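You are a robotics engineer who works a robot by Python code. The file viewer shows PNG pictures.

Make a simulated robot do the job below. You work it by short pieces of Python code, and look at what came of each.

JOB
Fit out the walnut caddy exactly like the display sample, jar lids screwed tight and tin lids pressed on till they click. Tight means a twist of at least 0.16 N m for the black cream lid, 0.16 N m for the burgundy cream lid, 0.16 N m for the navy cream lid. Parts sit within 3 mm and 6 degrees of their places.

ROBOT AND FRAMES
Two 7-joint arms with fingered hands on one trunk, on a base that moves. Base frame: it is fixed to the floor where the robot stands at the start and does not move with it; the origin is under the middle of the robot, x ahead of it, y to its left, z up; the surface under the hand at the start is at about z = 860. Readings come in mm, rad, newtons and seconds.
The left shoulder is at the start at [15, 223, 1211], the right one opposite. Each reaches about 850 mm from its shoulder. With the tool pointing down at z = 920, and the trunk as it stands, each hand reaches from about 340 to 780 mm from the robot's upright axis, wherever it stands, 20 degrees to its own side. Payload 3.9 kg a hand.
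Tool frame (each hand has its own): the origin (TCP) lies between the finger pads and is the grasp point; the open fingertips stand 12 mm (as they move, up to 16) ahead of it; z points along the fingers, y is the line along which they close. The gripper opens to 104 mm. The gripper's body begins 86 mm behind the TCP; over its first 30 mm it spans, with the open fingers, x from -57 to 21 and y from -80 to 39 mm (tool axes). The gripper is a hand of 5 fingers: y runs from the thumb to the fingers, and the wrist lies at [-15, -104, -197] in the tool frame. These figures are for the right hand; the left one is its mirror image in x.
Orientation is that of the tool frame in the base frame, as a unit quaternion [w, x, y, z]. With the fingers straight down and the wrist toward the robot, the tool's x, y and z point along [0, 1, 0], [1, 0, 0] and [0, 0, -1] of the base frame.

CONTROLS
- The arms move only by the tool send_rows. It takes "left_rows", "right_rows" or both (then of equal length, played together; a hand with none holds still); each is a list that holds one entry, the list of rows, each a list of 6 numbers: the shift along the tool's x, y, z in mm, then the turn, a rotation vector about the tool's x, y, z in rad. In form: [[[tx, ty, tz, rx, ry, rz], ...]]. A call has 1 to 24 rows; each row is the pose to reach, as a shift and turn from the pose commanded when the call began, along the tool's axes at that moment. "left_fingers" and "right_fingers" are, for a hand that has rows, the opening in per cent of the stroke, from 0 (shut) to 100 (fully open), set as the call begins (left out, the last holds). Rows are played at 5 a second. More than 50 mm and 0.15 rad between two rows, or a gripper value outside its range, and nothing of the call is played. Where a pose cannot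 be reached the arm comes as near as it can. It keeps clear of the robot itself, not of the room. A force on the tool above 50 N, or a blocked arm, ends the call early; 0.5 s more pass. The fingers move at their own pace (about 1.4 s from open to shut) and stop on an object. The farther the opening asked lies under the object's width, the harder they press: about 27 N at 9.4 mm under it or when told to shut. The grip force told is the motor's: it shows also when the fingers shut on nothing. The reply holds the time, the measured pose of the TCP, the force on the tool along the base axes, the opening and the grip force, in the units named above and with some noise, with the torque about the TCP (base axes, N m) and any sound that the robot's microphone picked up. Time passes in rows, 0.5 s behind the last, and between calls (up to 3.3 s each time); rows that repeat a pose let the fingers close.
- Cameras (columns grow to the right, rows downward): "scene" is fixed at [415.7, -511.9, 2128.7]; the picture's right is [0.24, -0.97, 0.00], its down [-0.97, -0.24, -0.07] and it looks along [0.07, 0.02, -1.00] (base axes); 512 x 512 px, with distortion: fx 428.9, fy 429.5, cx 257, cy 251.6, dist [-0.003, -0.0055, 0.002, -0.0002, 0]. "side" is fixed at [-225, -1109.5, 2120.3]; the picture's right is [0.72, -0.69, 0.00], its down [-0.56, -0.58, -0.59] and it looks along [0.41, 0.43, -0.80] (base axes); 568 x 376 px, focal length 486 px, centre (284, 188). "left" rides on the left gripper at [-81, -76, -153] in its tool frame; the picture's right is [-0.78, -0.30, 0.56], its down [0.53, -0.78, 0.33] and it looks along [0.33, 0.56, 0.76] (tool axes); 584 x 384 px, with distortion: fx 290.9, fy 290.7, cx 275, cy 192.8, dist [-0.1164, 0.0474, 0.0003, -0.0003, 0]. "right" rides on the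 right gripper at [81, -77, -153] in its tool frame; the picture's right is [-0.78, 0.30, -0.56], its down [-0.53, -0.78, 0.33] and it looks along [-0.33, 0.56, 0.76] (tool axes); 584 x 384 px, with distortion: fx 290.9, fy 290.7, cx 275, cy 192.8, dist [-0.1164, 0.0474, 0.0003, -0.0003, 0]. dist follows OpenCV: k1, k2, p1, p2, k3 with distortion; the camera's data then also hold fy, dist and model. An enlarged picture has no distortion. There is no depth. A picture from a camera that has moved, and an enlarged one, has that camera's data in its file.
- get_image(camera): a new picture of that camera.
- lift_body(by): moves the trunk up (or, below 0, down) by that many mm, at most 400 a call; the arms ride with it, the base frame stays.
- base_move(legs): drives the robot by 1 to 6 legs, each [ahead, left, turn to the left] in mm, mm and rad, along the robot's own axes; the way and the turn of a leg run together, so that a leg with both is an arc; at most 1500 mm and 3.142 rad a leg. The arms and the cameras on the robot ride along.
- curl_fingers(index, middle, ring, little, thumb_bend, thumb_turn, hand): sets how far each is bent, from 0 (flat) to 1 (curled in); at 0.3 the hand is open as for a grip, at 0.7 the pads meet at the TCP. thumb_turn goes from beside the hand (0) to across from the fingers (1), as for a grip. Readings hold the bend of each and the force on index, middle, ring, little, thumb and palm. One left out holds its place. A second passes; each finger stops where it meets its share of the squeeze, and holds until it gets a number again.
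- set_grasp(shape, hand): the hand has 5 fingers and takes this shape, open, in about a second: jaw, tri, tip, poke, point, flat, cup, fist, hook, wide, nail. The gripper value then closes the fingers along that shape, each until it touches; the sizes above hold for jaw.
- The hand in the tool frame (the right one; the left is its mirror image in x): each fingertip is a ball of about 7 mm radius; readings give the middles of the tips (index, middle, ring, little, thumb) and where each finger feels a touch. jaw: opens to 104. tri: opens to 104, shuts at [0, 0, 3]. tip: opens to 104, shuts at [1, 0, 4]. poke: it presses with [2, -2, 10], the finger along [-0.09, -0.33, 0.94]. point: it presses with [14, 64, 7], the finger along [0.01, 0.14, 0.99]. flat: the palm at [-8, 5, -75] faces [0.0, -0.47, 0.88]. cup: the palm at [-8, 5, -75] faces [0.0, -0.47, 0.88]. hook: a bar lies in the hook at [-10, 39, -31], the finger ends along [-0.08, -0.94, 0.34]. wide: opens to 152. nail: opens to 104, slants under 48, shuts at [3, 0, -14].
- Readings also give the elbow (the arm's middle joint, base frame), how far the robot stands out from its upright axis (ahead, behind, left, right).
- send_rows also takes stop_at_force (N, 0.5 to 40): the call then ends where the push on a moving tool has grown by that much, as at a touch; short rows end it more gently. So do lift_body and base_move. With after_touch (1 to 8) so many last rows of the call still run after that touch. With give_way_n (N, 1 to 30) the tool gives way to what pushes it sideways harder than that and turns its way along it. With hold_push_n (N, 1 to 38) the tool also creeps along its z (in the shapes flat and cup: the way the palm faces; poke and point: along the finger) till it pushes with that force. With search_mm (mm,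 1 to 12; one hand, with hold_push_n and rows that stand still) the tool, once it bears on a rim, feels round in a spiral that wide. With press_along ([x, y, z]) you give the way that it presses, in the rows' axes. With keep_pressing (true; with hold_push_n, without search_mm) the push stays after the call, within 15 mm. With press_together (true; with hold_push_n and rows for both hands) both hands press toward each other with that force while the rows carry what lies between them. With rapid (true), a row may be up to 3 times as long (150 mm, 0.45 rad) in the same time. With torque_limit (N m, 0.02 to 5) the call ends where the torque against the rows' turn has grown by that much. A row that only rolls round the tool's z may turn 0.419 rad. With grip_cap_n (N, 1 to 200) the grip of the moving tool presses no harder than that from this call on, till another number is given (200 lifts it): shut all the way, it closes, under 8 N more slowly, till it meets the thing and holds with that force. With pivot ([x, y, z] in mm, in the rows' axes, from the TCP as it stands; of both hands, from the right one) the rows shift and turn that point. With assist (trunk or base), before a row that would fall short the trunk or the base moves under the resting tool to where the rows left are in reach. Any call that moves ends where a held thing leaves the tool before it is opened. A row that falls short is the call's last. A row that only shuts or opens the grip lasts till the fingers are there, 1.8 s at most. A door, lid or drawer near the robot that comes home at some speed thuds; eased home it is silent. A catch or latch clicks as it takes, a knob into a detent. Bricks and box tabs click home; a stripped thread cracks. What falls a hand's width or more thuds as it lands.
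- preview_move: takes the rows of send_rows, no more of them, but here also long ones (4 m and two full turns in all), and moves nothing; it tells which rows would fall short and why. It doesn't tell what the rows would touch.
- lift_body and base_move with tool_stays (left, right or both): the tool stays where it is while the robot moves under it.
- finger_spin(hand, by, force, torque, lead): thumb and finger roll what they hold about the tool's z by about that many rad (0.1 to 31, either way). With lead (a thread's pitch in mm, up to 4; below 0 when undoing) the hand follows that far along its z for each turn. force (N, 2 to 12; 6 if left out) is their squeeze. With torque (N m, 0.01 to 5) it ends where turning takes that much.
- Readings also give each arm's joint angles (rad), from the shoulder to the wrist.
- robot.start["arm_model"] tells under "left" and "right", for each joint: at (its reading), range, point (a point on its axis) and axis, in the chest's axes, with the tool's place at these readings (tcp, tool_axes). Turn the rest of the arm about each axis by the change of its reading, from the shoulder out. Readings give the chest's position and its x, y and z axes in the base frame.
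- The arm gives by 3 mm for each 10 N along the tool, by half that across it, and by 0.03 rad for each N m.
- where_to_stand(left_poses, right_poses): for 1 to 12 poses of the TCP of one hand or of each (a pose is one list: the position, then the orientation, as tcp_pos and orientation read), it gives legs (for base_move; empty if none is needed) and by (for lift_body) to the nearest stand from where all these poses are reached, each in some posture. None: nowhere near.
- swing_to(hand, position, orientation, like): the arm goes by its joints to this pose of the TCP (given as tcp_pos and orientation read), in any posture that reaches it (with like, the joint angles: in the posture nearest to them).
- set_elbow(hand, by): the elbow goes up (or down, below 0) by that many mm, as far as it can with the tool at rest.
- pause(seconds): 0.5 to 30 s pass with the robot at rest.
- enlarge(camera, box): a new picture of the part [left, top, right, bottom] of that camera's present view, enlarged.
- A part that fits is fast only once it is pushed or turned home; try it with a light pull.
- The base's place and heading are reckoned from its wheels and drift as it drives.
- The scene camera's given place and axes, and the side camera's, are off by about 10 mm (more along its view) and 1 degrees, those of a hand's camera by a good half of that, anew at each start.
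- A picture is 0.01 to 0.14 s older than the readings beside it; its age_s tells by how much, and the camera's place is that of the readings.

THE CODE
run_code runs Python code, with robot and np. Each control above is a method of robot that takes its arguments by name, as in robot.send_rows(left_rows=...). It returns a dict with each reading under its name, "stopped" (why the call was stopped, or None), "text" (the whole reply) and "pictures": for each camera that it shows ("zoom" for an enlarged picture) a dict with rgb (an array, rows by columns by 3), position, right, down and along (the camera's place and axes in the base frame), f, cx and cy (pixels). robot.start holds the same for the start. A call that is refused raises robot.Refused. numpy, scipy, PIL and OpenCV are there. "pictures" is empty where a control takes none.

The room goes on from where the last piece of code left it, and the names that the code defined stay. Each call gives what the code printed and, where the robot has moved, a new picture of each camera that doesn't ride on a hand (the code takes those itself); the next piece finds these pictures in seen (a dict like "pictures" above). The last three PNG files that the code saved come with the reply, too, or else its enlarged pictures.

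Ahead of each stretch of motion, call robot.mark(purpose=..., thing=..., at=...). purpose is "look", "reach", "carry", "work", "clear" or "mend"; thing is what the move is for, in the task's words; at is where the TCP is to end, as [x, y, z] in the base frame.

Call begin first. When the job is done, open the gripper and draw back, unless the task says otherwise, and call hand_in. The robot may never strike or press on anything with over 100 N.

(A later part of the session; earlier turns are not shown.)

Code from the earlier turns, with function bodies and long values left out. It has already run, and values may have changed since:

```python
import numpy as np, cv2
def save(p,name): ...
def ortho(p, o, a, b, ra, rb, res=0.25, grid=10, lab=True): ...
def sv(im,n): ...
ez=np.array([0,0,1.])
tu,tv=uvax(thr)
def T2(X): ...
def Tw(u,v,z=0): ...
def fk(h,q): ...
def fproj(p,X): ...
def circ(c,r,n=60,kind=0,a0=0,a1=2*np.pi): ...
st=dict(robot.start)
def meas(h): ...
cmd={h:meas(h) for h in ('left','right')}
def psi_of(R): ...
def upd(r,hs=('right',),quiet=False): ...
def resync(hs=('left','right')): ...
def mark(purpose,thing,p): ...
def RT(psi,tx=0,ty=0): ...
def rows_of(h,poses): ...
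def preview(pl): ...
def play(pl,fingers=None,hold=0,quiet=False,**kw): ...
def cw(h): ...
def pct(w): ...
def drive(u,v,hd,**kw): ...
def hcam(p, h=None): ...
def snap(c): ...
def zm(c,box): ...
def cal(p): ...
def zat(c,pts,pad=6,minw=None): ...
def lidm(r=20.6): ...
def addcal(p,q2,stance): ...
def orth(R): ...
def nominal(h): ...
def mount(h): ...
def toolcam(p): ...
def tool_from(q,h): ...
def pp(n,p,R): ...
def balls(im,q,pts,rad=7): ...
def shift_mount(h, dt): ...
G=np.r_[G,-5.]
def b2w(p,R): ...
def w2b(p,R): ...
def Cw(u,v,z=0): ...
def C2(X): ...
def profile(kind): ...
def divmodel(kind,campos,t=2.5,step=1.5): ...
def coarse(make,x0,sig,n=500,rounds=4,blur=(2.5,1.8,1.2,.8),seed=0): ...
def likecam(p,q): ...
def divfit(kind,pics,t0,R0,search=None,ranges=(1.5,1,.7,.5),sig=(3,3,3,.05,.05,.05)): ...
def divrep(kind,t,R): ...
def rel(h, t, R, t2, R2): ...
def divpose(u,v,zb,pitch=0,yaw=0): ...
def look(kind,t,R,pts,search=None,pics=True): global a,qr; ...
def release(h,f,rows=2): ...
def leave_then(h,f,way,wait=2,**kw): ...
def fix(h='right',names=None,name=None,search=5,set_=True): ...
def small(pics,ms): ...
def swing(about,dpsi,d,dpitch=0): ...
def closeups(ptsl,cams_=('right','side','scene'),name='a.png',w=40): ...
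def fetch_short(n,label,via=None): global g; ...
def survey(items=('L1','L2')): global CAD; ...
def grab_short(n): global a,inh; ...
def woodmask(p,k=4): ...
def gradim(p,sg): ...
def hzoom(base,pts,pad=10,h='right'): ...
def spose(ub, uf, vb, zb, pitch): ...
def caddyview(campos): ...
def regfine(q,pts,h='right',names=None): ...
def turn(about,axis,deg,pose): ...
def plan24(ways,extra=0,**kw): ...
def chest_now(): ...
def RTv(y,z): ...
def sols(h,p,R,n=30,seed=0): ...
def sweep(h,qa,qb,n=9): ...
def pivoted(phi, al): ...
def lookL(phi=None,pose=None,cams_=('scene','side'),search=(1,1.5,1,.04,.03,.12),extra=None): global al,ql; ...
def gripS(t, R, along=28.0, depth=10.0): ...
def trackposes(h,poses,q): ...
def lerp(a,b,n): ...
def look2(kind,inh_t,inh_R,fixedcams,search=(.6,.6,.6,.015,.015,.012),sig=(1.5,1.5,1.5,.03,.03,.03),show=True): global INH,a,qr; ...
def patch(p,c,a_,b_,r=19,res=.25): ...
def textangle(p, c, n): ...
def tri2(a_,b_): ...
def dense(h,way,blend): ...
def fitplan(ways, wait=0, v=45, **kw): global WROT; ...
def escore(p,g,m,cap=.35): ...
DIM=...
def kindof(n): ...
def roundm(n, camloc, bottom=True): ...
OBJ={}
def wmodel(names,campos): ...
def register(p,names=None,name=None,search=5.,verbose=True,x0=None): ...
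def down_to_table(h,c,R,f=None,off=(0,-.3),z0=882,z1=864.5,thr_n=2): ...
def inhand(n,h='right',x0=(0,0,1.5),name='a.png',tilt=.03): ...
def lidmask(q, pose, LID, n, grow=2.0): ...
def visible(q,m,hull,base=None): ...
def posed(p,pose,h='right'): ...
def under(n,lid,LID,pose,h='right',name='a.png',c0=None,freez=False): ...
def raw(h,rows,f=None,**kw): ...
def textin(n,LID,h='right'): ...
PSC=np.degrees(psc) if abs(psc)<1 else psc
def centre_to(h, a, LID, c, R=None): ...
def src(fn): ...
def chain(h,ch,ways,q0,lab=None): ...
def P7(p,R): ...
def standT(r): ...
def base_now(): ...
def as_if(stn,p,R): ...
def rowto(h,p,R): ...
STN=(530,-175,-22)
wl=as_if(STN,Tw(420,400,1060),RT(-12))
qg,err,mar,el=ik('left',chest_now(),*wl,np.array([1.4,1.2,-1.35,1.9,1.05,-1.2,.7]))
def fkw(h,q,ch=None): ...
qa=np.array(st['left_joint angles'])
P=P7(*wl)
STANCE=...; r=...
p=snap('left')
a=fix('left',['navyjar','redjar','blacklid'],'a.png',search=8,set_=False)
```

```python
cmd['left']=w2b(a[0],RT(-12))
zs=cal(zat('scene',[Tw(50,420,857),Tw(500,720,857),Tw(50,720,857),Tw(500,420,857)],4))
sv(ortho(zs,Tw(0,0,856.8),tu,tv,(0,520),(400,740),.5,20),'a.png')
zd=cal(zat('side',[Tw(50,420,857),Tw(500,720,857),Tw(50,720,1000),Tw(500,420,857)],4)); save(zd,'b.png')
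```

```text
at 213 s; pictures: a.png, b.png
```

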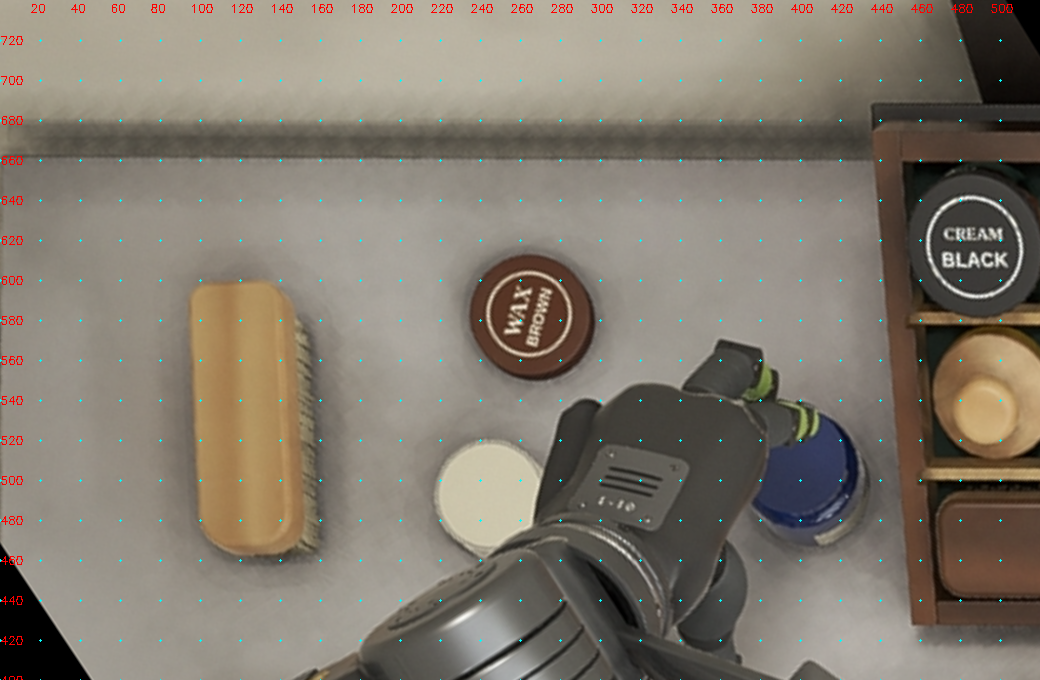

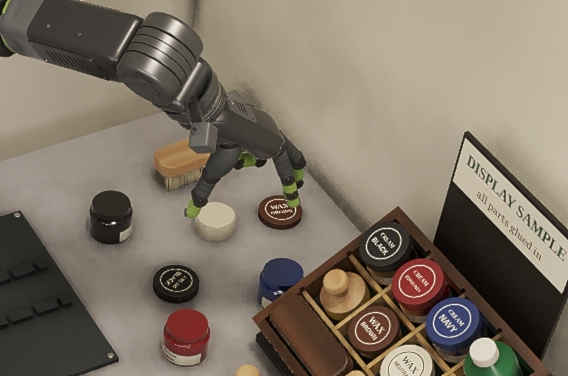

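```python
c=OBJ['brownlid']; R1=RT(3)
ways={'left':[(c+ez*85+tu*20-tv*25,R1),(c+ez*42,R1)]}
pl,kw=fitplan(ways); print(len(pl['left']),kw); preview(pl)
r=play(pl,{'left':pct(69)},**kw)
a=fix('left',['navyjar','brownlid'],'b.png',search=6,set_=False); pp('meas',*b2w(*meas('left')))
L=inhand('brownlid','left',x0=a[1].T@(c-a[0]))
```

```text
10 {}
preview 10 rows: every row is in reach
left fingertips at the last pose, as now bent (base frame): [[1042.0, -305.0, 906.0], [1047.0, -287.0, 905.0], [988.0, -254.0, 964.0], [990.0, -242.0, 971.0], [931.0, -264.0, 907.0]]
t=215.4 stopped: None ["left joints allow a turn about the tool's z of: [0.873, -1.222]"]
  left T [262.  576.3 904.1] psi 3.09 tilt [-0.41 -0.02] F [-0.2, -0.3, -0.2] Tq [0.01, 0.0, 0.03] w 69.3 grip 0.1 [0.0, 0.1, 0.0, 0.0, 0.0, 0.0]
  fit [(165, 196, 0.13)] sd [0.6644 0.6074 0.3394 0.0027 0.0029 0.0029]
  cam shift T [4.65 5.75 3.09] rot deg T [ 0.02  0.01 -0.03]
actual T [267.44 582.69 906.24] psi 2.96 tilt(u,v) [ 0.12 -0.21]
cmd    T [267.3  579.89 907.6 ] psi 3.00 tilt(u,v) [0. 0.]
meas T [262.03 576.26 904.1 ] psi 3.09 tilt(u,v) [ 0.16 -0.38]
  fit [(169, 171, 0.17), (157, 171, 0.06)] sd [0.1659 0.1621 0.4184 0.0079 0.0076]
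brownlid in tool [ 1.000e-02 -3.140e+00  4.002e+01] tilt deg [-0.37 -0.19]
at 215 s; pictures: scene, side, b.png, a.png
```

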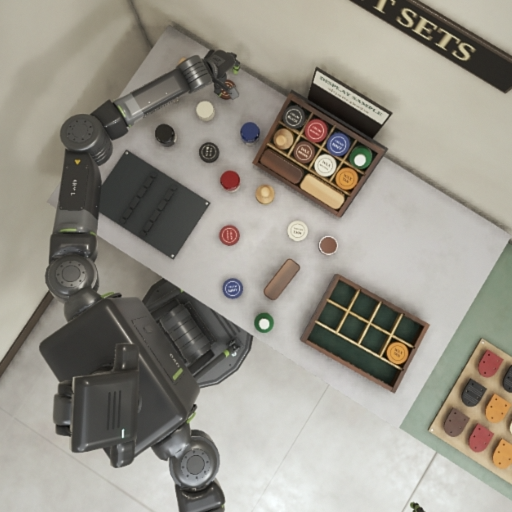

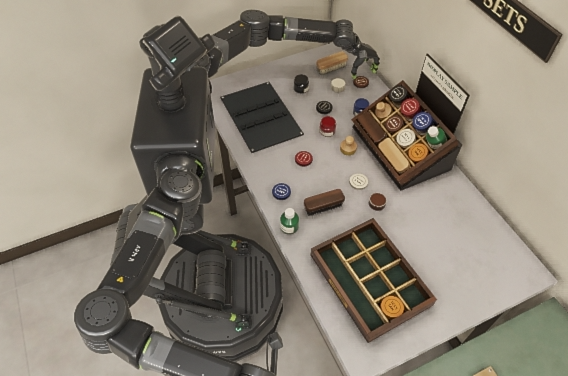

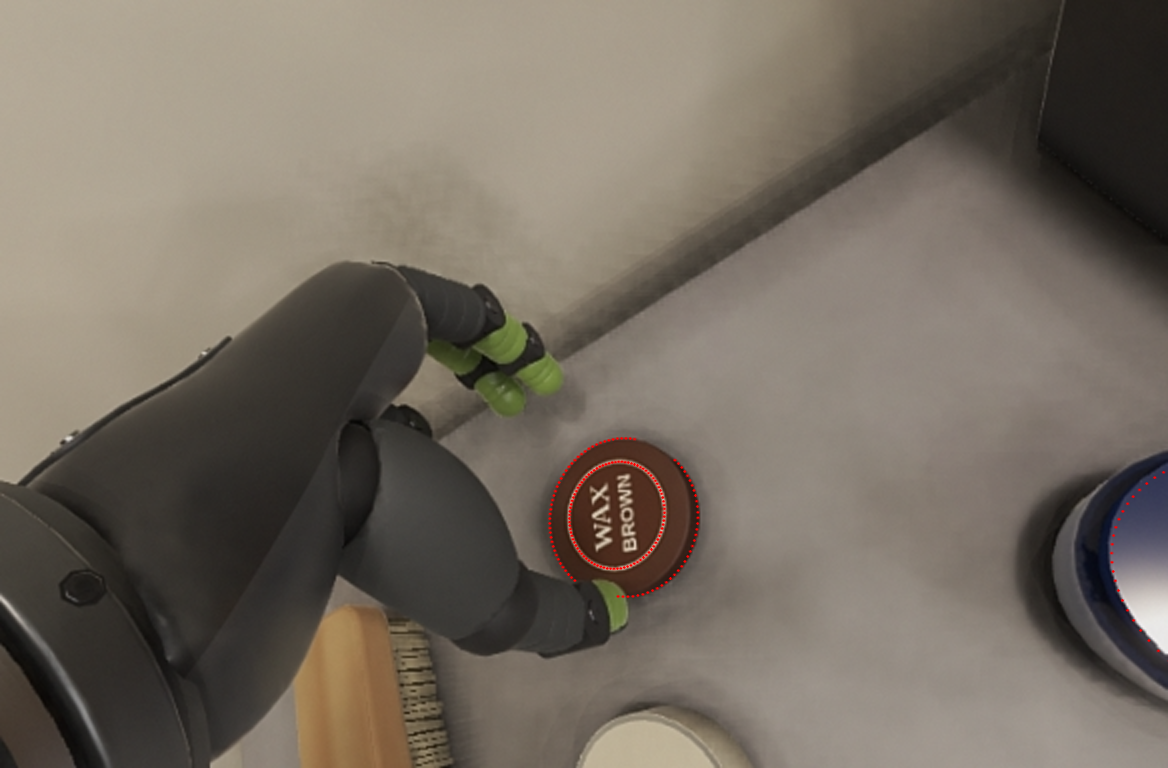

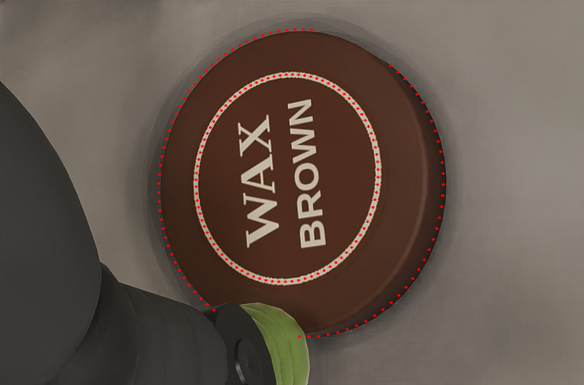

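```python
def descend(h,L,zend,want=(0,-.8),thr_n=2,fast=14,**kw):
    # L: thing in the tool frame; go so that it ends at (want, zend)
    p0,R0=cw(h); sh=R0@np.r_[L[0]-want[0],L[1]-want[1],0]; sh[2]=0; D_=L[2]-zend
    zs=list(np.linspace(0,D_-7,max(2,int(np.ceil((D_-7)/fast))+1))[1:])+list(D_-np.array([4.5,2.5,1,0]))
    pl=[w2b(p0+sh*min(1,(i+1)/2)-ez*z,R0) for i,z in enumerate(zs)]
    return play({h:pl},stop_at_force=thr_n,**kw)
cmd['left']=w2b(a[0],RT(3))
r=descend('left',L,-1)
L=inhand('brownlid','left',x0=(0,-.8,.5)); print(st['left_fingertips'],st['left_finger forces'])
```

```text
t=217.9 stopped: stopped in row 6 (left hand): the force on the tool changed by as much as was asked; the commanded pose now lies on the row's line, as far along as the tool got ["left joints allow a turn about the tool's z of: [0.873, -1.222]", "stopped in row 6 (left hand): the force on the tool changed by as much as was asked; the commanded pose now lies on the row's line, as far along as the tool got"]
  left T [263.3 576.2 866.5] psi 3.09 tilt [-0.25 -0.05] F [0.0, 0.3, 1.8] Tq [0.03, -0.05, 0.02] w 69.2 grip 0.0 [0.1, 1.1, 0.0, 0.0, 0.1, 0.0]
  fit [(145, 171, 0.18), (132, 171, 0.12)] sd [0.2083 0.2195 0.4431 0.0073 0.0076]
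brownlid in tool [ 0.98 -3.31  2.18] tilt deg [ 0.53 -0.43]
[[-8.2, 41.0, 3.7], [9.7, 41.9, 4.0], [24.8, -7.7, -56.0], [37.5, -8.2, -62.4], [0.0, -41.3, 2.9]] [0.1, 1.1, 0.0, 0.0, 0.1, 0.0]
at 218 s; pictures: scene, side, a.png
```

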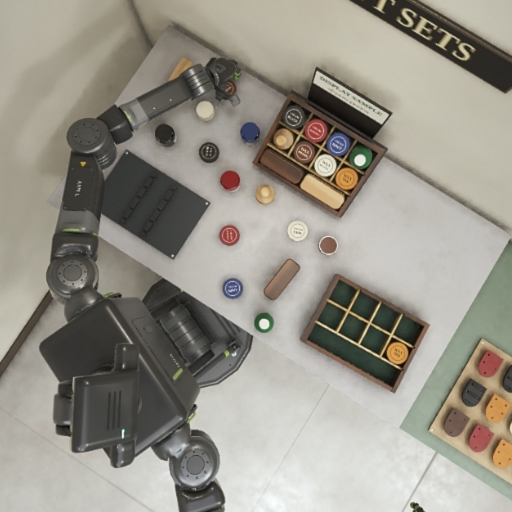

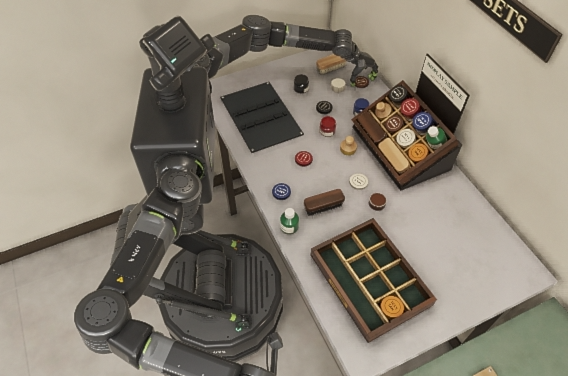

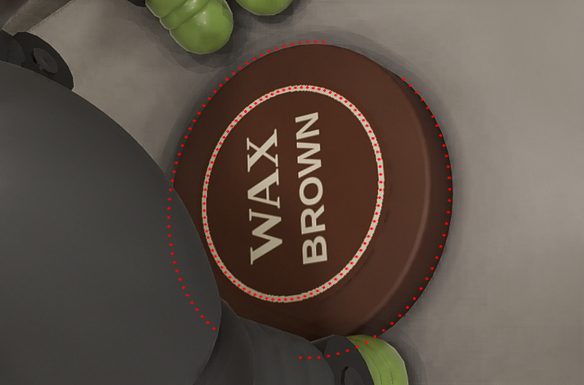

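```python
def grip_lift(h,shift,cap,what,dest,lift=(2,6,13,24),need=11):
    p0,R0=cw(h); g=p0+R0@np.array(shift,float); st[h+'_touch']=None
    r=play({h:[w2b(g,R0)]*5},{h:0},grip_cap_n=cap); print(st[h+'_touch'])
    ff=st[h+'_finger forces']
    if ff[4]>need and sum(ff[:4])>need:
        mark('carry',what,dest); r=play({h:[w2b(g+ez*z,R0) for z in lift]}); print(st[h+'_touch']); return True
    return False
OBJ.pop('brownlid',None); tin=OBJ['browntin'].copy()
ok=grip_lift('left',(.5,-2,0),18,'brown tin lid',np.r_[tin[:2],884],lift=(2,6,13,24,38))
LID=inhand('brownlid','left',x0=(0,-1,1.5)); dt=textin('brownlid',LID,'left')
```

```text
t=219.5 stopped: None ["left joints allow a turn about the tool's z of: [0.873, -1.222]"]
  left T [263.  572.5 866.8] psi 3.09 tilt [0. 0.] F [-0.1, -0.4, -0.6] Tq [0.0, 0.03, 0.02] w 50.2 grip 18.0 [8.8, 8.7, 0.0, 0.1, 17.5, 0.0]
[[-7.9, 28.0, 4.0], [7.8, 26.9, 3.6], None, None, [0.0, -29.7, 3.1]]
t=220.9 stopped: None ["left joints allow a turn about the tool's z of: [0.873, -1.396]"]
  left T [262.5 573.1 906. ] psi 3.09 tilt [0. 0.] F [0.1, 0.3, -0.5] Tq [-0.01, 0.0, 0.02] w 49.3 grip 18.5 [8.0, 9.0, 0.0, 0.0, 17.2, 0.0]
[[-8.2, 27.9, 4.1], [9.1, 28.5, 4.1], None, None, [1.5, -29.6, 3.2]]
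  fit [(138, 171, 0.18), (123, 171, 0.12)] sd [0.209  0.2314 0.4405 0.0076 0.0077]
brownlid in tool [1.38 1.17 2.67] tilt deg [0.4  0.39]
text 74.0 score 1.0 psi 3.1
at 221 s; pictures: scene, side, a.png
```

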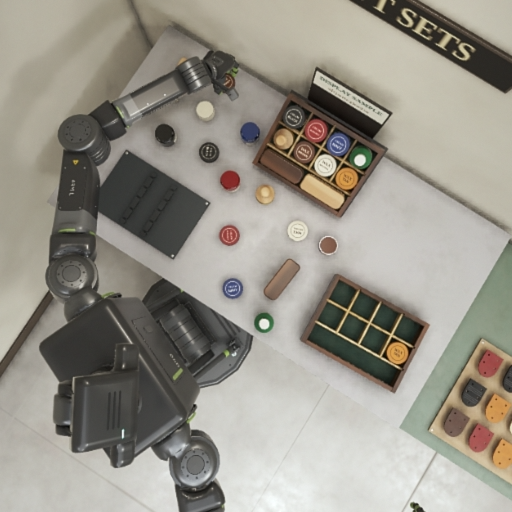

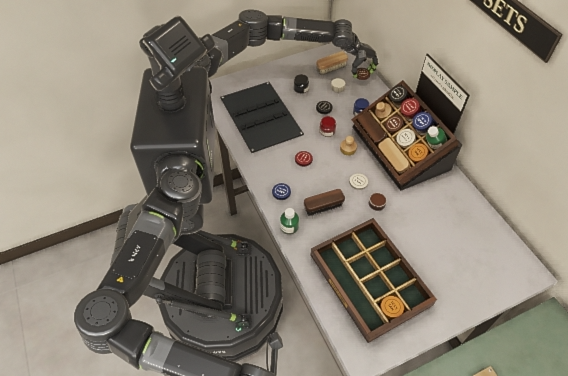

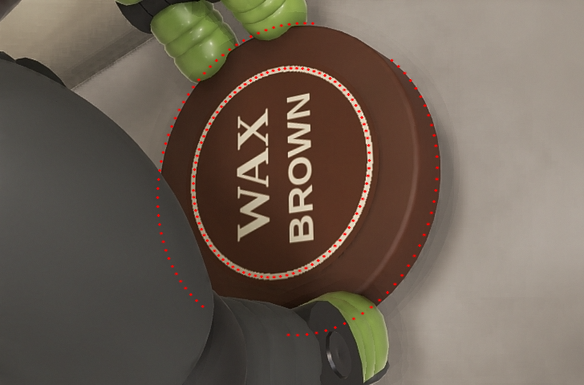

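```python
p0,R0=cw('left'); R1=RT(PSC-dt); print(PSC-dt)
tgt=np.r_[tin[:2],906]-R1@np.r_[LID[:2],0]
ways={'left':[(Tw(290,450,955),RT(-5)),(Tw(450,310,960),RT(-35)),(Tw(715,312,935),RT(-64)),(tgt,R1)]}
pl,kw=fitplan(ways,blend=60); print(len(pl['left']),kw); pv=preview(pl)
if 'every row' in pv['text']:
    r=play(pl,**kw); print(st['left_touch'],st['left_joint angles'])
    LID=inhand('brownlid','left',x0=LID[:3],name=None)
    a=fix('left',['caddy','cL1','cL2','cS1','cS2','cS3','neutrallid'],'b.png',search=6,set_=False); pp('meas',*b2w(*meas('left')))
    x,lc=under('browntin','brownlid',LID,a,'left')
```

```text
-67.61044862120794
18 {}
preview 18 rows: every row is in reach
left fingertips at the last pose, as now bent (base frame): [[580.0, -719.0, 907.0], [598.0, -719.0, 907.0], [612.0, -681.0, 977.0], [623.0, -679.0, 982.0], [585.0, -652.0, 908.0]]
t=225.6 stopped: None ["left joints allow a turn about the tool's z of: [1.047, -2.094]"]
  left T [779.  330.  906.2] psi -67.63 tilt [0.11 0.  ] F [0.2, -0.8, 0.0] Tq [0.02, -0.01, 0.0] w 49.3 grip 18.1 [8.7, 9.1, 0.0, 0.0, 17.5, 0.0]
[[-8.1, 27.3, 3.1], [6.8, 27.7, 3.8], None, None, [0.6, -30.2, 3.6]] [1.265, 0.271, -1.384, 1.314, 1.089, -0.951, 0.26]
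  fit [(127, 171, 0.17), (119, 171, 0.08)] sd [0.2051 0.2219 0.4228 0.0079 0.0077]
brownlid in tool [1.17 1.49 3.26] tilt deg [0.3  0.61]
  fit [(443, 563, 0.09)] sd [0.3752 0.2783 0.1876 0.001  0.0018 0.0008]
  cam shift T [ 3.49 -0.52  4.84] rot deg T [-0.14  0.16 -0.51]
actual T [782.43 329.4  910.05] psi -68.21 tilt(u,v) [-0.24 -0.06]
cmd    T [778.41 332.49 906.  ] psi -67.61 tilt(u,v) [0. 0.]
meas T [779.03 330.01 906.2 ] psi -67.63 tilt(u,v) [-0.04  0.11]
  fit [(44, 68, 0.19), (51, 68, 0.06)] sd [0.0965 0.1078 0.05  ]
browntin T [779.1  333.58 879.8 ] lid top T [783.36 331.04 906.78] shift needed T [-4.26  2.55]
at 226 s; pictures: scene, side, b.png, a.png
```

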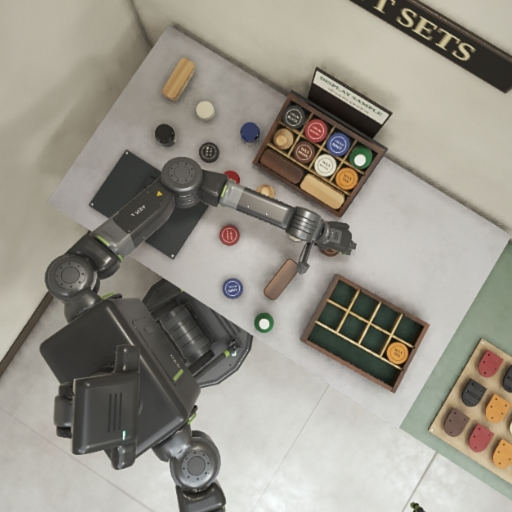

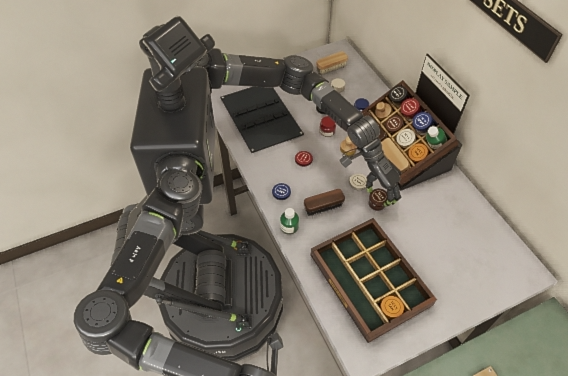

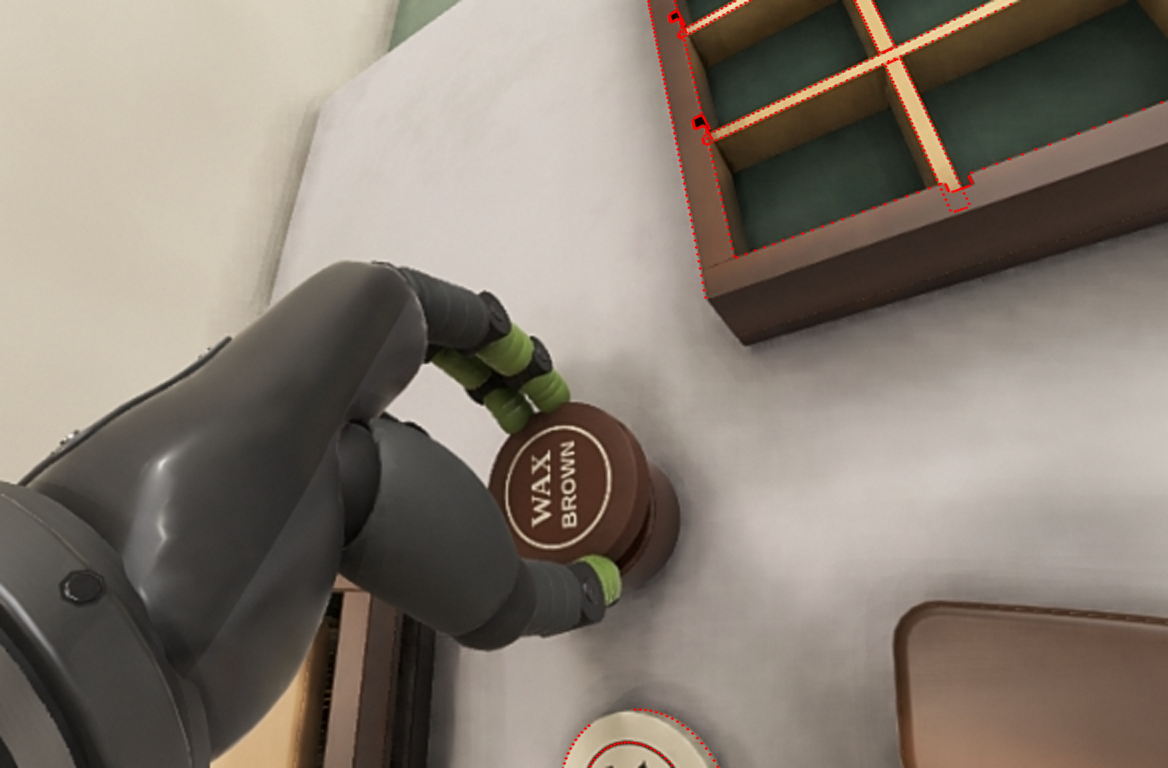

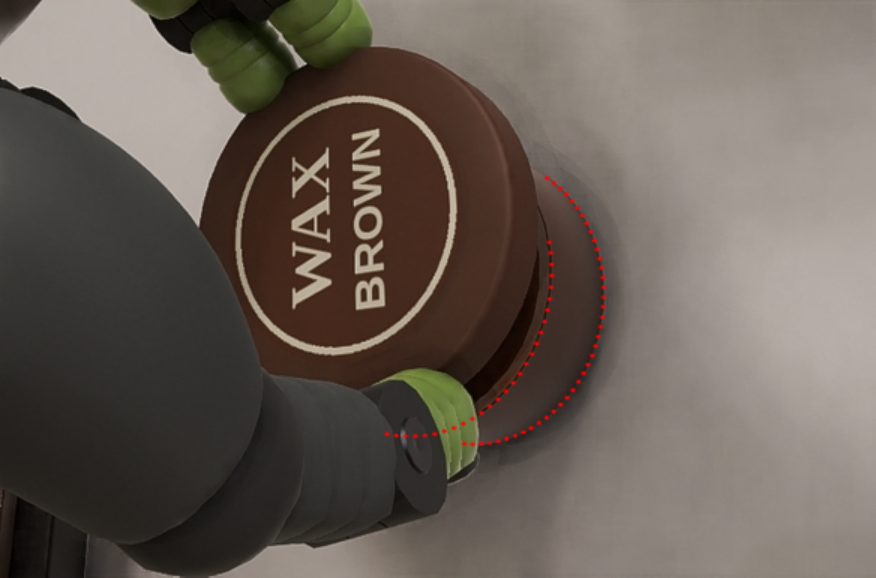

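```python
OBJ['browntin']=x.copy(); NL=['caddy','cL1','cL2','cS1','cS2','cS3','neutrallid']
cmd['left']=w2b(a[0],RT(psi_of(a[1]))); p0,R0=cw('left'); d=x-lc; d[2]=0; dz=lc[2]-893
r=play({'left':[w2b(p0+d*.8-ez*dz*.4,R0),w2b(p0+d-ez*dz*.8,R0),w2b(p0+d-ez*dz,R0)]})
LID=inhand('brownlid','left',x0=LID[:3],name=None)
a=fix('left',NL,None,search=4,set_=False); lc=a[0]+a[1]@LID[:3]; print('lid',T2(lc).round(2),'need',(T2(x)-T2(lc)).round(2))
def tinover(n,a,h,name='a.png'):
    q=posed(snap(h),a,h); c=OBJ[n]; d=DIM['tin']
    z=hzoom(q,[c+e for e in ([28,28,0],[-28,-28,0],[28,-28,0],[-28,28,0],[0,0,-30],[0,0,15])],4,h)
    cl=q['position']-c; a0=np.arctan2(cl[1],cl[0]); m=circ(c-ez*d['h'],d['r'],30,0,a0-1.6,a0+1.6)
    im=cv2.resize((255*(z['rgb']/255.)**.65).astype(np.uint8),None,fx=1.5,fy=1.5,interpolation=cv2.INTER_CUBIC)
    for u_,v_ in fproj(z,m[:,:3]): cv2.circle(im,(int(1.5*u_+.25),int(1.5*v_+.25)),1,(255,0,0),-1)
    sv(im,name)
tinover('browntin',a,'left')
```

```text
t=226.6 stopped: None ["left joints allow a turn about the tool's z of: [1.047, -2.094]"]
  left T [774.5 332.5 892.2] psi -67.63 tilt [0.11 0.  ] F [0.0, 0.8, 0.7] Tq [0.01, 0.0, -0.01] w 49.3 grip 18.0 [8.7, 9.1, 0.1, 0.0, 17.5, 0.1]
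  fit [(126, 171, 0.15), (119, 171, 0.09)] sd [0.2066 0.2219 0.4226 0.0078 0.0076]
brownlid in tool [1.26 1.56 3.42] tilt deg [0.36 0.74]
  fit [(334, 456, 0.09)] sd [0.4274 0.3377 0.1893 0.0013 0.0022 0.0008]
  cam shift T [2.12 0.19 3.  ] rot deg T [-0.11  0.25 -0.48]
actual T [778.57 331.4  895.91] psi -68.12 tilt(u,v) [-0.2   0.04]
cmd    T [778.16 331.95 896.27] psi -68.21 tilt(u,v) [0. 0.]
lid [779.54 333.15 892.49] need [ -0.44   0.43 -12.69]
at 227 s; pictures: scene, side, a.png
```

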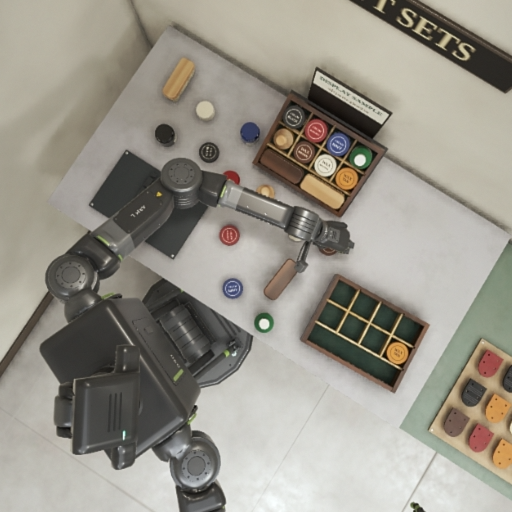

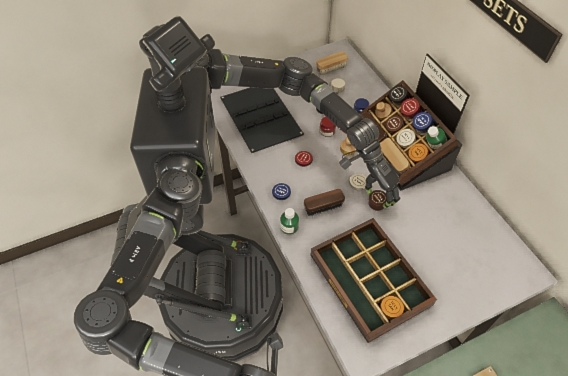

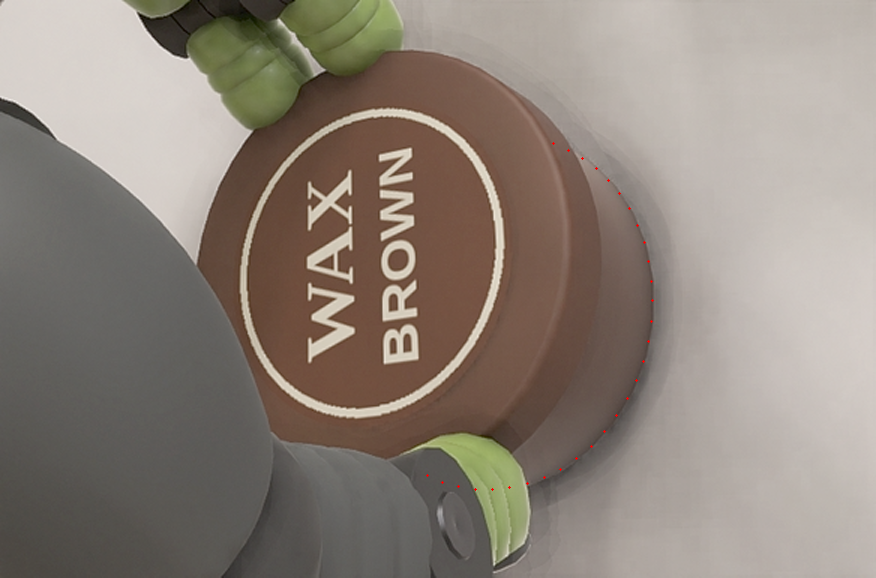

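```python
def said(r):
    skip=('left_','right_','time','trunk','robot x','stands','chest','left joints','right joints'); print('\n'.join(l for l in r['text'].split('\n') if not l.startswith(skip)))
cmd['left']=w2b(a[0],cw('left')[1]); p0,R0=cw('left'); d=x-lc; d[2]=0
mark('work','brown tin lid',np.r_[x[:2],883])
pl=[w2b(p0+d-ez*z,R0) for z in (2,4,5.5,7,8.5,10,11.2,12.4,13.6,14.8)]
r=play({'left':pl},stop_at_force=15); said(r)
print(st['left_touch'])
LID=inhand('brownlid','left',x0=LID[:3]-[0,0,1.5])
a=fix('left',NL,None,search=4,set_=False); lc=a[0]+a[1]@LID[:3]; print('lid',T2(lc).round(2))
```

```text
t=228.9 stopped: None ["left joints allow a turn about the tool's z of: [1.047, -1.92]"]
  left T [774.4 333.3 884.1] psi -67.74 tilt [ 0.12 -0.34] F [1.5, 1.1, 10.4] Tq [0.03, -0.01, 0.0] w 49.3 grip 18.1 [9.2, 9.4, 0.0, 0.0, 19.6, 0.0]

[[-7.9, 28.5, 4.0], [7.1, 28.1, 4.5], None, None, [0.3, -29.9, 3.5]]
  fit [(124, 171, 0.13), (119, 171, 0.09)] sd [0.2086 0.2214 0.4196 0.0074 0.0073]
brownlid in tool [1.22 1.44 2.33] tilt deg [ 0.53 -0.26]
  fit [(285, 389, 0.09)] sd [0.467  0.3393 0.2263 0.0014 0.0023 0.0012]
  cam shift T [3.51 0.51 3.22] rot deg T [-0.05  0.08 -0.39]
actual T [777.46 331.84 887.53] psi -67.99 tilt(u,v) [0.06 0.15]
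cmd    T [778.13 331.83 881.11] psi -68.21 tilt(u,v) [0. 0.]
lid [778.33 333.51 885.21]
at 229 s; pictures: scene, side, a.png
```

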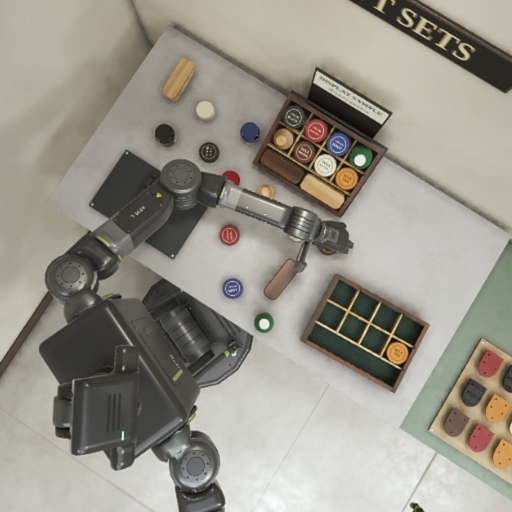

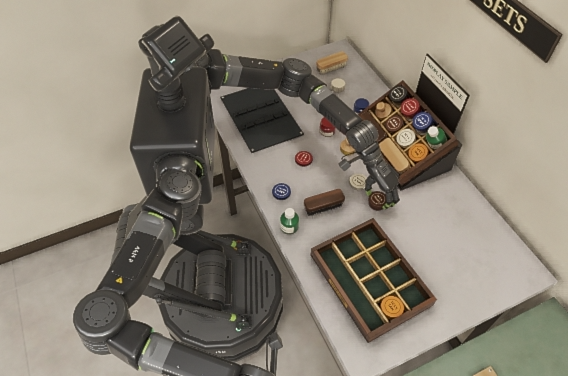

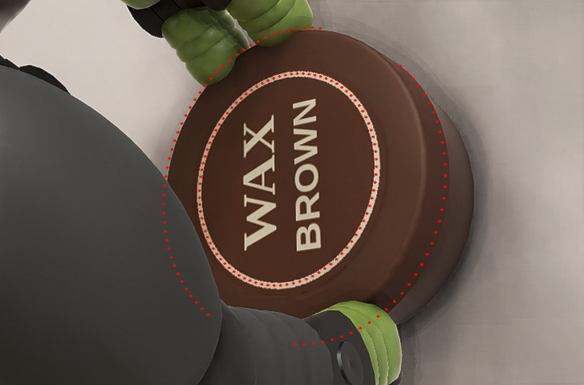

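```python
p0,R0=cw('left')
r=play({'left':[w2b(p0-ez*z,R0) for z in (1,2,3,4,5)]},{'left':0},grip_cap_n=23); said(r)
print(st['left_touch'])
LID=inhand('brownlid','left',x0=LID[:3]-[0,0,.5])
a=fix('left',NL,None,search=4,set_=False); lc=a[0]+a[1]@LID[:3]; print('lid',T2(lc).round(2))
```

```text
t=230.0 stopped: None ["left joints allow a turn about the tool's z of: [1.047, -1.92]", 'heard: snap']
  left T [774.9 333.5 882.4] psi -67.63 tilt [ 0.24 -0.45] F [-0.2, 1.2, 13.6] Tq [0.06, 0.02, -0.01] w 47.9 grip 22.9 [10.4, 10.8, 0.1, 0.0, 23.4, 0.0]
heard: snap
[[-8.6, 26.8, 4.3], [7.8, 28.1, 3.4], None, None, [0.2, -29.3, 2.9]]
  fit [(121, 171, 0.12), (117, 171, 0.06)] sd [0.218  0.2272 0.4278 0.0074 0.0074]
brownlid in tool [1.87 1.62 1.45] tilt deg [ 0.72 -0.08]
  fit [(266, 375, 0.1)] sd [0.5247 0.3533 0.2567 0.0015 0.0025 0.0014]
  cam shift T [ 3.72 -1.68  3.59] rot deg T [-0.03  0.1  -0.28]
actual T [778.34 331.   885.27] psi -67.84 tilt(u,v) [0.28 0.33]
cmd    T [778.13 331.83 876.11] psi -68.21 tilt(u,v) [0. 0.]
lid [779.14 333.36 883.84]
at 230 s; pictures: scene, side, a.png
```

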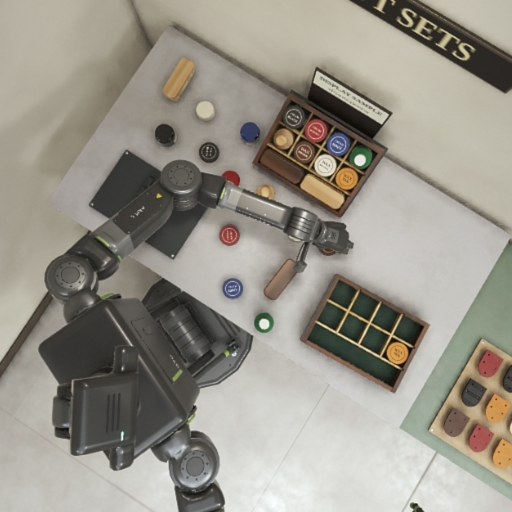

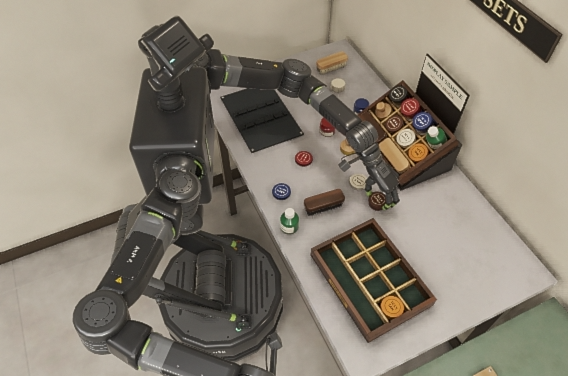

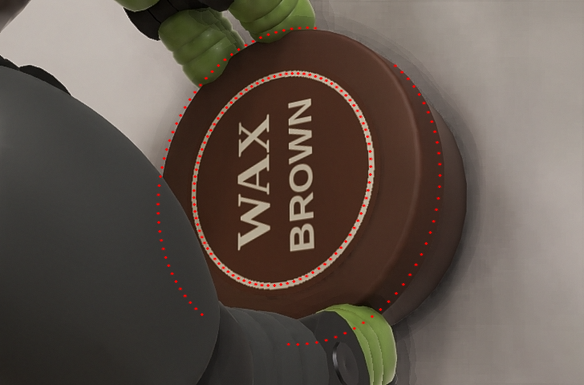

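```python
OBJ.pop('browntin',None); NAMES=['caddy','cL1','cL2','cS1','cS2','cS3']
p0,R0=cw('left'); mark('carry','brown wax tin',Cw(-34.7,-4.9,2))
r=play({'left':[w2b(p0+ez*z,R0) for z in (5,10,15,23,35,48)]},{'left':0},grip_cap_n=18); print(st['left_touch'])
LID=inhand('brownlid','left',x0=LID[:3]); dt=textin('brownlid',LID,'left')
R1=RT(PSC-dt); p0,R0=cw('left')
tgt=Cw(-34.7,-4.9,38)-R1@np.r_[LID[:2],0]
ways={'left':[(p0+ez*26+(tgt-p0)*np.array([.12,.12,0]),R0),(tgt+ez*14+(p0-tgt)*np.array([.15,.15,0]),R1),(tgt,R1)]}
pl,kw=fitplan(ways); print(len(pl['left']),kw); pv=preview({'left':pl['left']+[w2b(tgt-ez*38,R1)]})
```

```text
t=231.9 stopped: None ["left joints allow a turn about the tool's z of: [1.047, -2.094]"]
  left T [773.2 332.3 919.2] psi -67.74 tilt [0.11 0.  ] F [-0.1, -0.3, -0.6] Tq [-0.01, 0.01, 0.01] w 47.9 grip 18.2 [8.5, 8.5, 0.0, 0.0, 17.5, 0.1]
[[-8.8, 28.8, 5.0], [9.3, 28.4, 3.6], None, None, [0.3, -29.9, 4.1]]
  fit [(135, 171, 0.23), (120, 171, 0.12)] sd [0.2167 0.2398 0.4551 0.0078 0.008 ]
brownlid in tool [1.43 1.26 2.73] tilt deg [0.55 0.95]
text 2.0 score 1.0 psi -68.2
9 {}
preview 10 rows: every row is in reach
left fingertips at the last pose, as now bent (base frame): [[371.0, -837.0, 898.0], [389.0, -835.0, 898.0], [402.0, -798.0, 968.0], [414.0, -795.0, 973.0], [375.0, -770.0, 899.0]]
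at 232 s; pictures: scene, side, a.png
```

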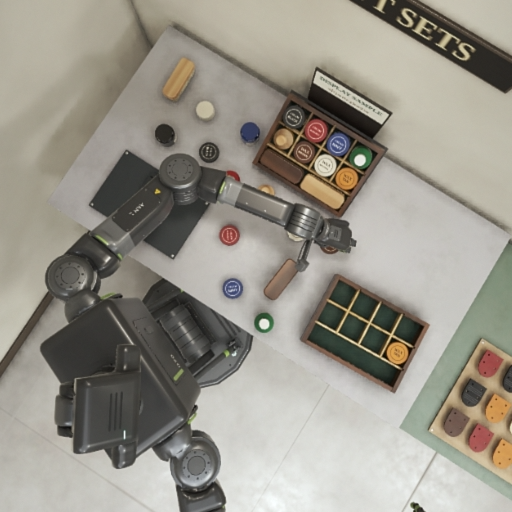

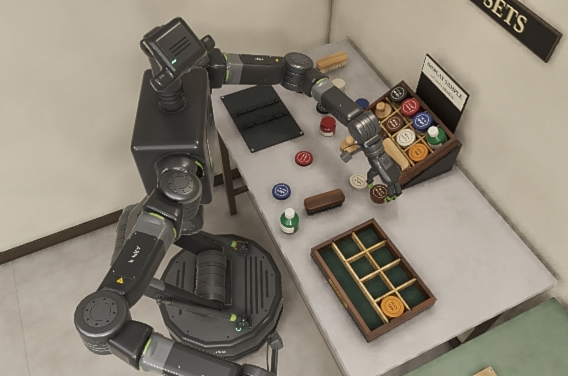

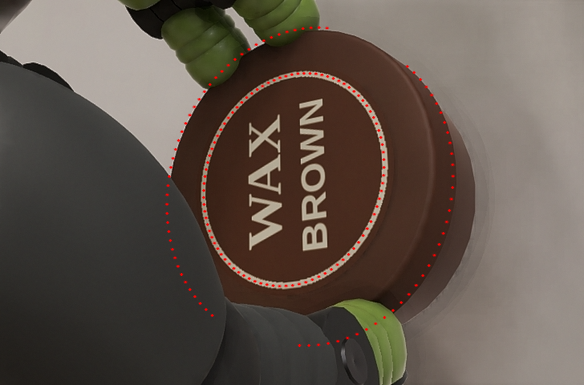

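```python
r=play(pl,**kw); print(st['left_touch'],st['left_joint angles'])
LID=inhand('brownlid','left',x0=LID[:3],name=None)
a=fix('left',NAMES,'a.png',set_=False); print('lid top C',C2(a[0]+a[1]@LID[:3]).round(2))
```

```text
t=234.1 stopped: None ["left joints allow a turn about the tool's z of: [0.698, -0.349]"]
  left T [957.9 169.6 933.7] psi -66.36 tilt [ 0.23 -0.11] F [-0.5, -0.8, -0.8] Tq [-0.01, 0.02, 0.0] w 48.6 grip 17.8 [8.7, 9.1, 0.1, 0.0, 17.9, 0.1]
[[-8.3, 28.2, 5.8], [8.2, 29.0, 3.9], None, None, [0.1, -29.3, 2.7]] [1.377, -0.304, -1.517, 1.014, 0.963, -1.014, 0.641]
  fit [(116, 171, 0.13), (121, 171, 0.1)] sd [0.2149 0.2256 0.4303 0.0077 0.0075]
brownlid in tool [1.95 1.82 3.27] tilt deg [0.71 1.61]
  fit [(901, 1419, 0.09)] sd [0.1952 0.2105 0.1147 0.0008 0.0007 0.0004]
  cam shift T [ 2.27 -1.29  4.82] rot deg T [-0.42  0.25 -0.61]
actual T [961.38 165.87 938.62] psi -67.02 tilt(u,v) [-0.31 -0.04]
cmd    T [960.19 166.92 938.71] psi -66.91 tilt(u,v) [0. 0.]
lid top C [-33.23  -5.34  34.64]
at 234 s; pictures: scene, side, a.png
```

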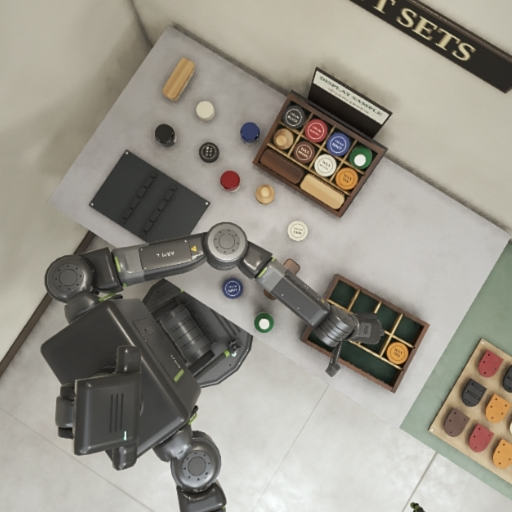

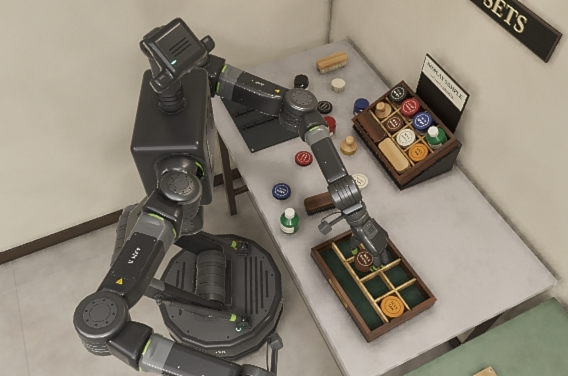

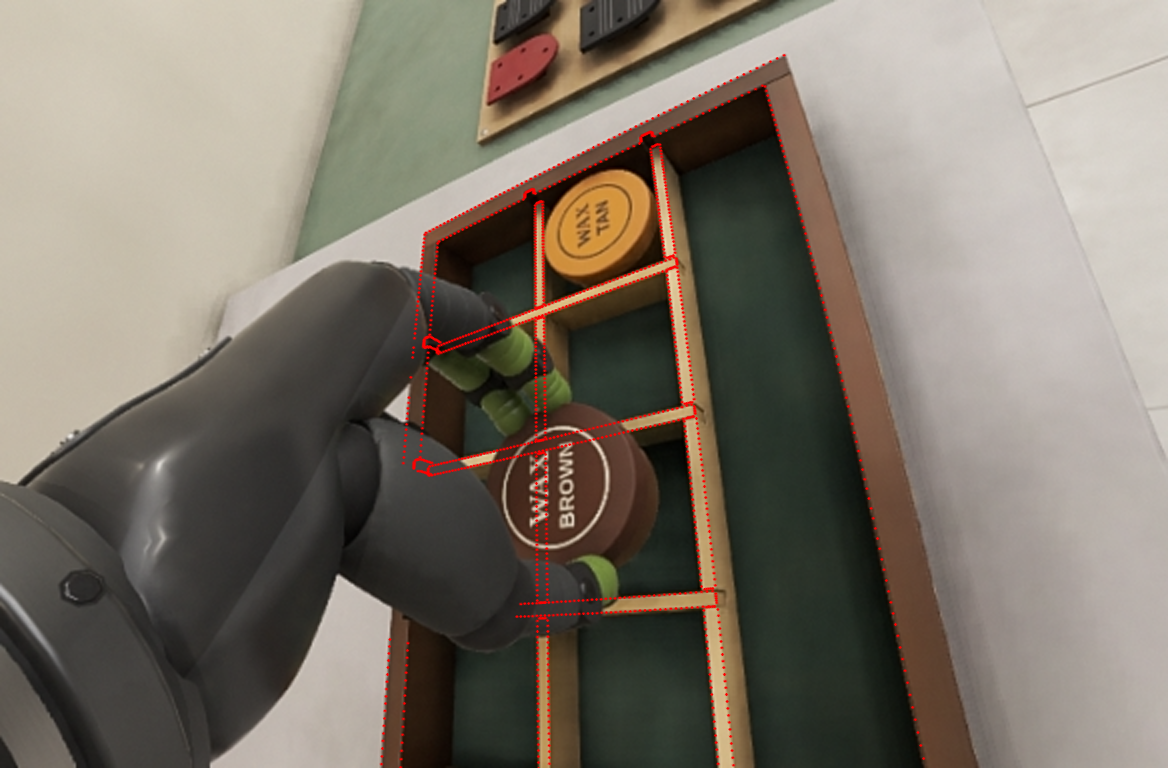

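```python
def lower_in(h,a,LID,cu,cv,ztop,thr_n=2,slow=(8,5.5,3.5,2,.5,-1),fast=12):
    cmd[h]=w2b(a[0],RT(psi_of(a[1]))); p0,R0=cw(h); lc=a[0]+a[1]@LID[:3]; d=Cw(cu,cv,0)-lc; d[2]=0; D_=C2(lc)[2]-ztop
    zs=[z for z in np.linspace(0,D_-slow[0],int(np.ceil((D_-slow[0])/fast))+1)[1:]]+[D_-s for s in slow[1:]]
    return play({h:[w2b(p0+d*min(1,.7*(i+1))-ez*z,R0) for i,z in enumerate(zs)]},stop_at_force=thr_n)
r=lower_in('left',a,LID,-34.7,-4.9,-.5)
LID=inhand('brownlid','left',x0=LID[:3],name=None)
a=fix('left',NAMES,'a.png',set_=False); print('lid top C',C2(a[0]+a[1]@LID[:3]).round(2)); print(st['left_touch'])
```

```text
t=236.9 stopped: stopped in row 8 (left hand): the force on the tool changed by as much as was asked; the commanded pose now lies on the row's line, as far along as the tool got ["left joints allow a turn about the tool's z of: [0.698, -0.349]", "stopped in row 8 (left hand): the force on the tool changed by as much as was asked; the commanded pose now lies on the row's line, as far along as the tool got"]
  left T [956.2 170.2 900.7] psi -66.36 tilt [ 0.35 -0.21] F [-0.8, 0.0, 0.3] Tq [-0.05, 0.01, 0.01] w 48.5 grip 17.8 [9.1, 9.2, 0.1, 0.1, 17.9, 0.1]
  fit [(112, 171, 0.18), (120, 171, 0.09)] sd [0.2164 0.2268 0.4335 0.008  0.0076]
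brownlid in tool [2.02 1.83 3.33] tilt deg [0.53 1.78]
  fit [(959, 1319, 0.1)] sd [0.1604 0.1749 0.1109 0.0007 0.0007 0.0004]
  cam shift T [ 2.21 -1.5   4.64] rot deg T [-0.32  0.22 -0.65]
actual T [959.37 166.77 904.33] psi -67.05 tilt(u,v) [-0.1   0.04]
cmd    T [956.19 170.16 900.7 ] psi -66.36 tilt(u,v) [0.09 0.4 ]
lid top C [-35.19  -4.26   0.28]
[[-7.2, 28.4, 5.9], [7.6, 28.8, 4.6], None, None, [1.3, -29.5, 2.3]]
at 237 s; pictures: scene, side, a.png
```

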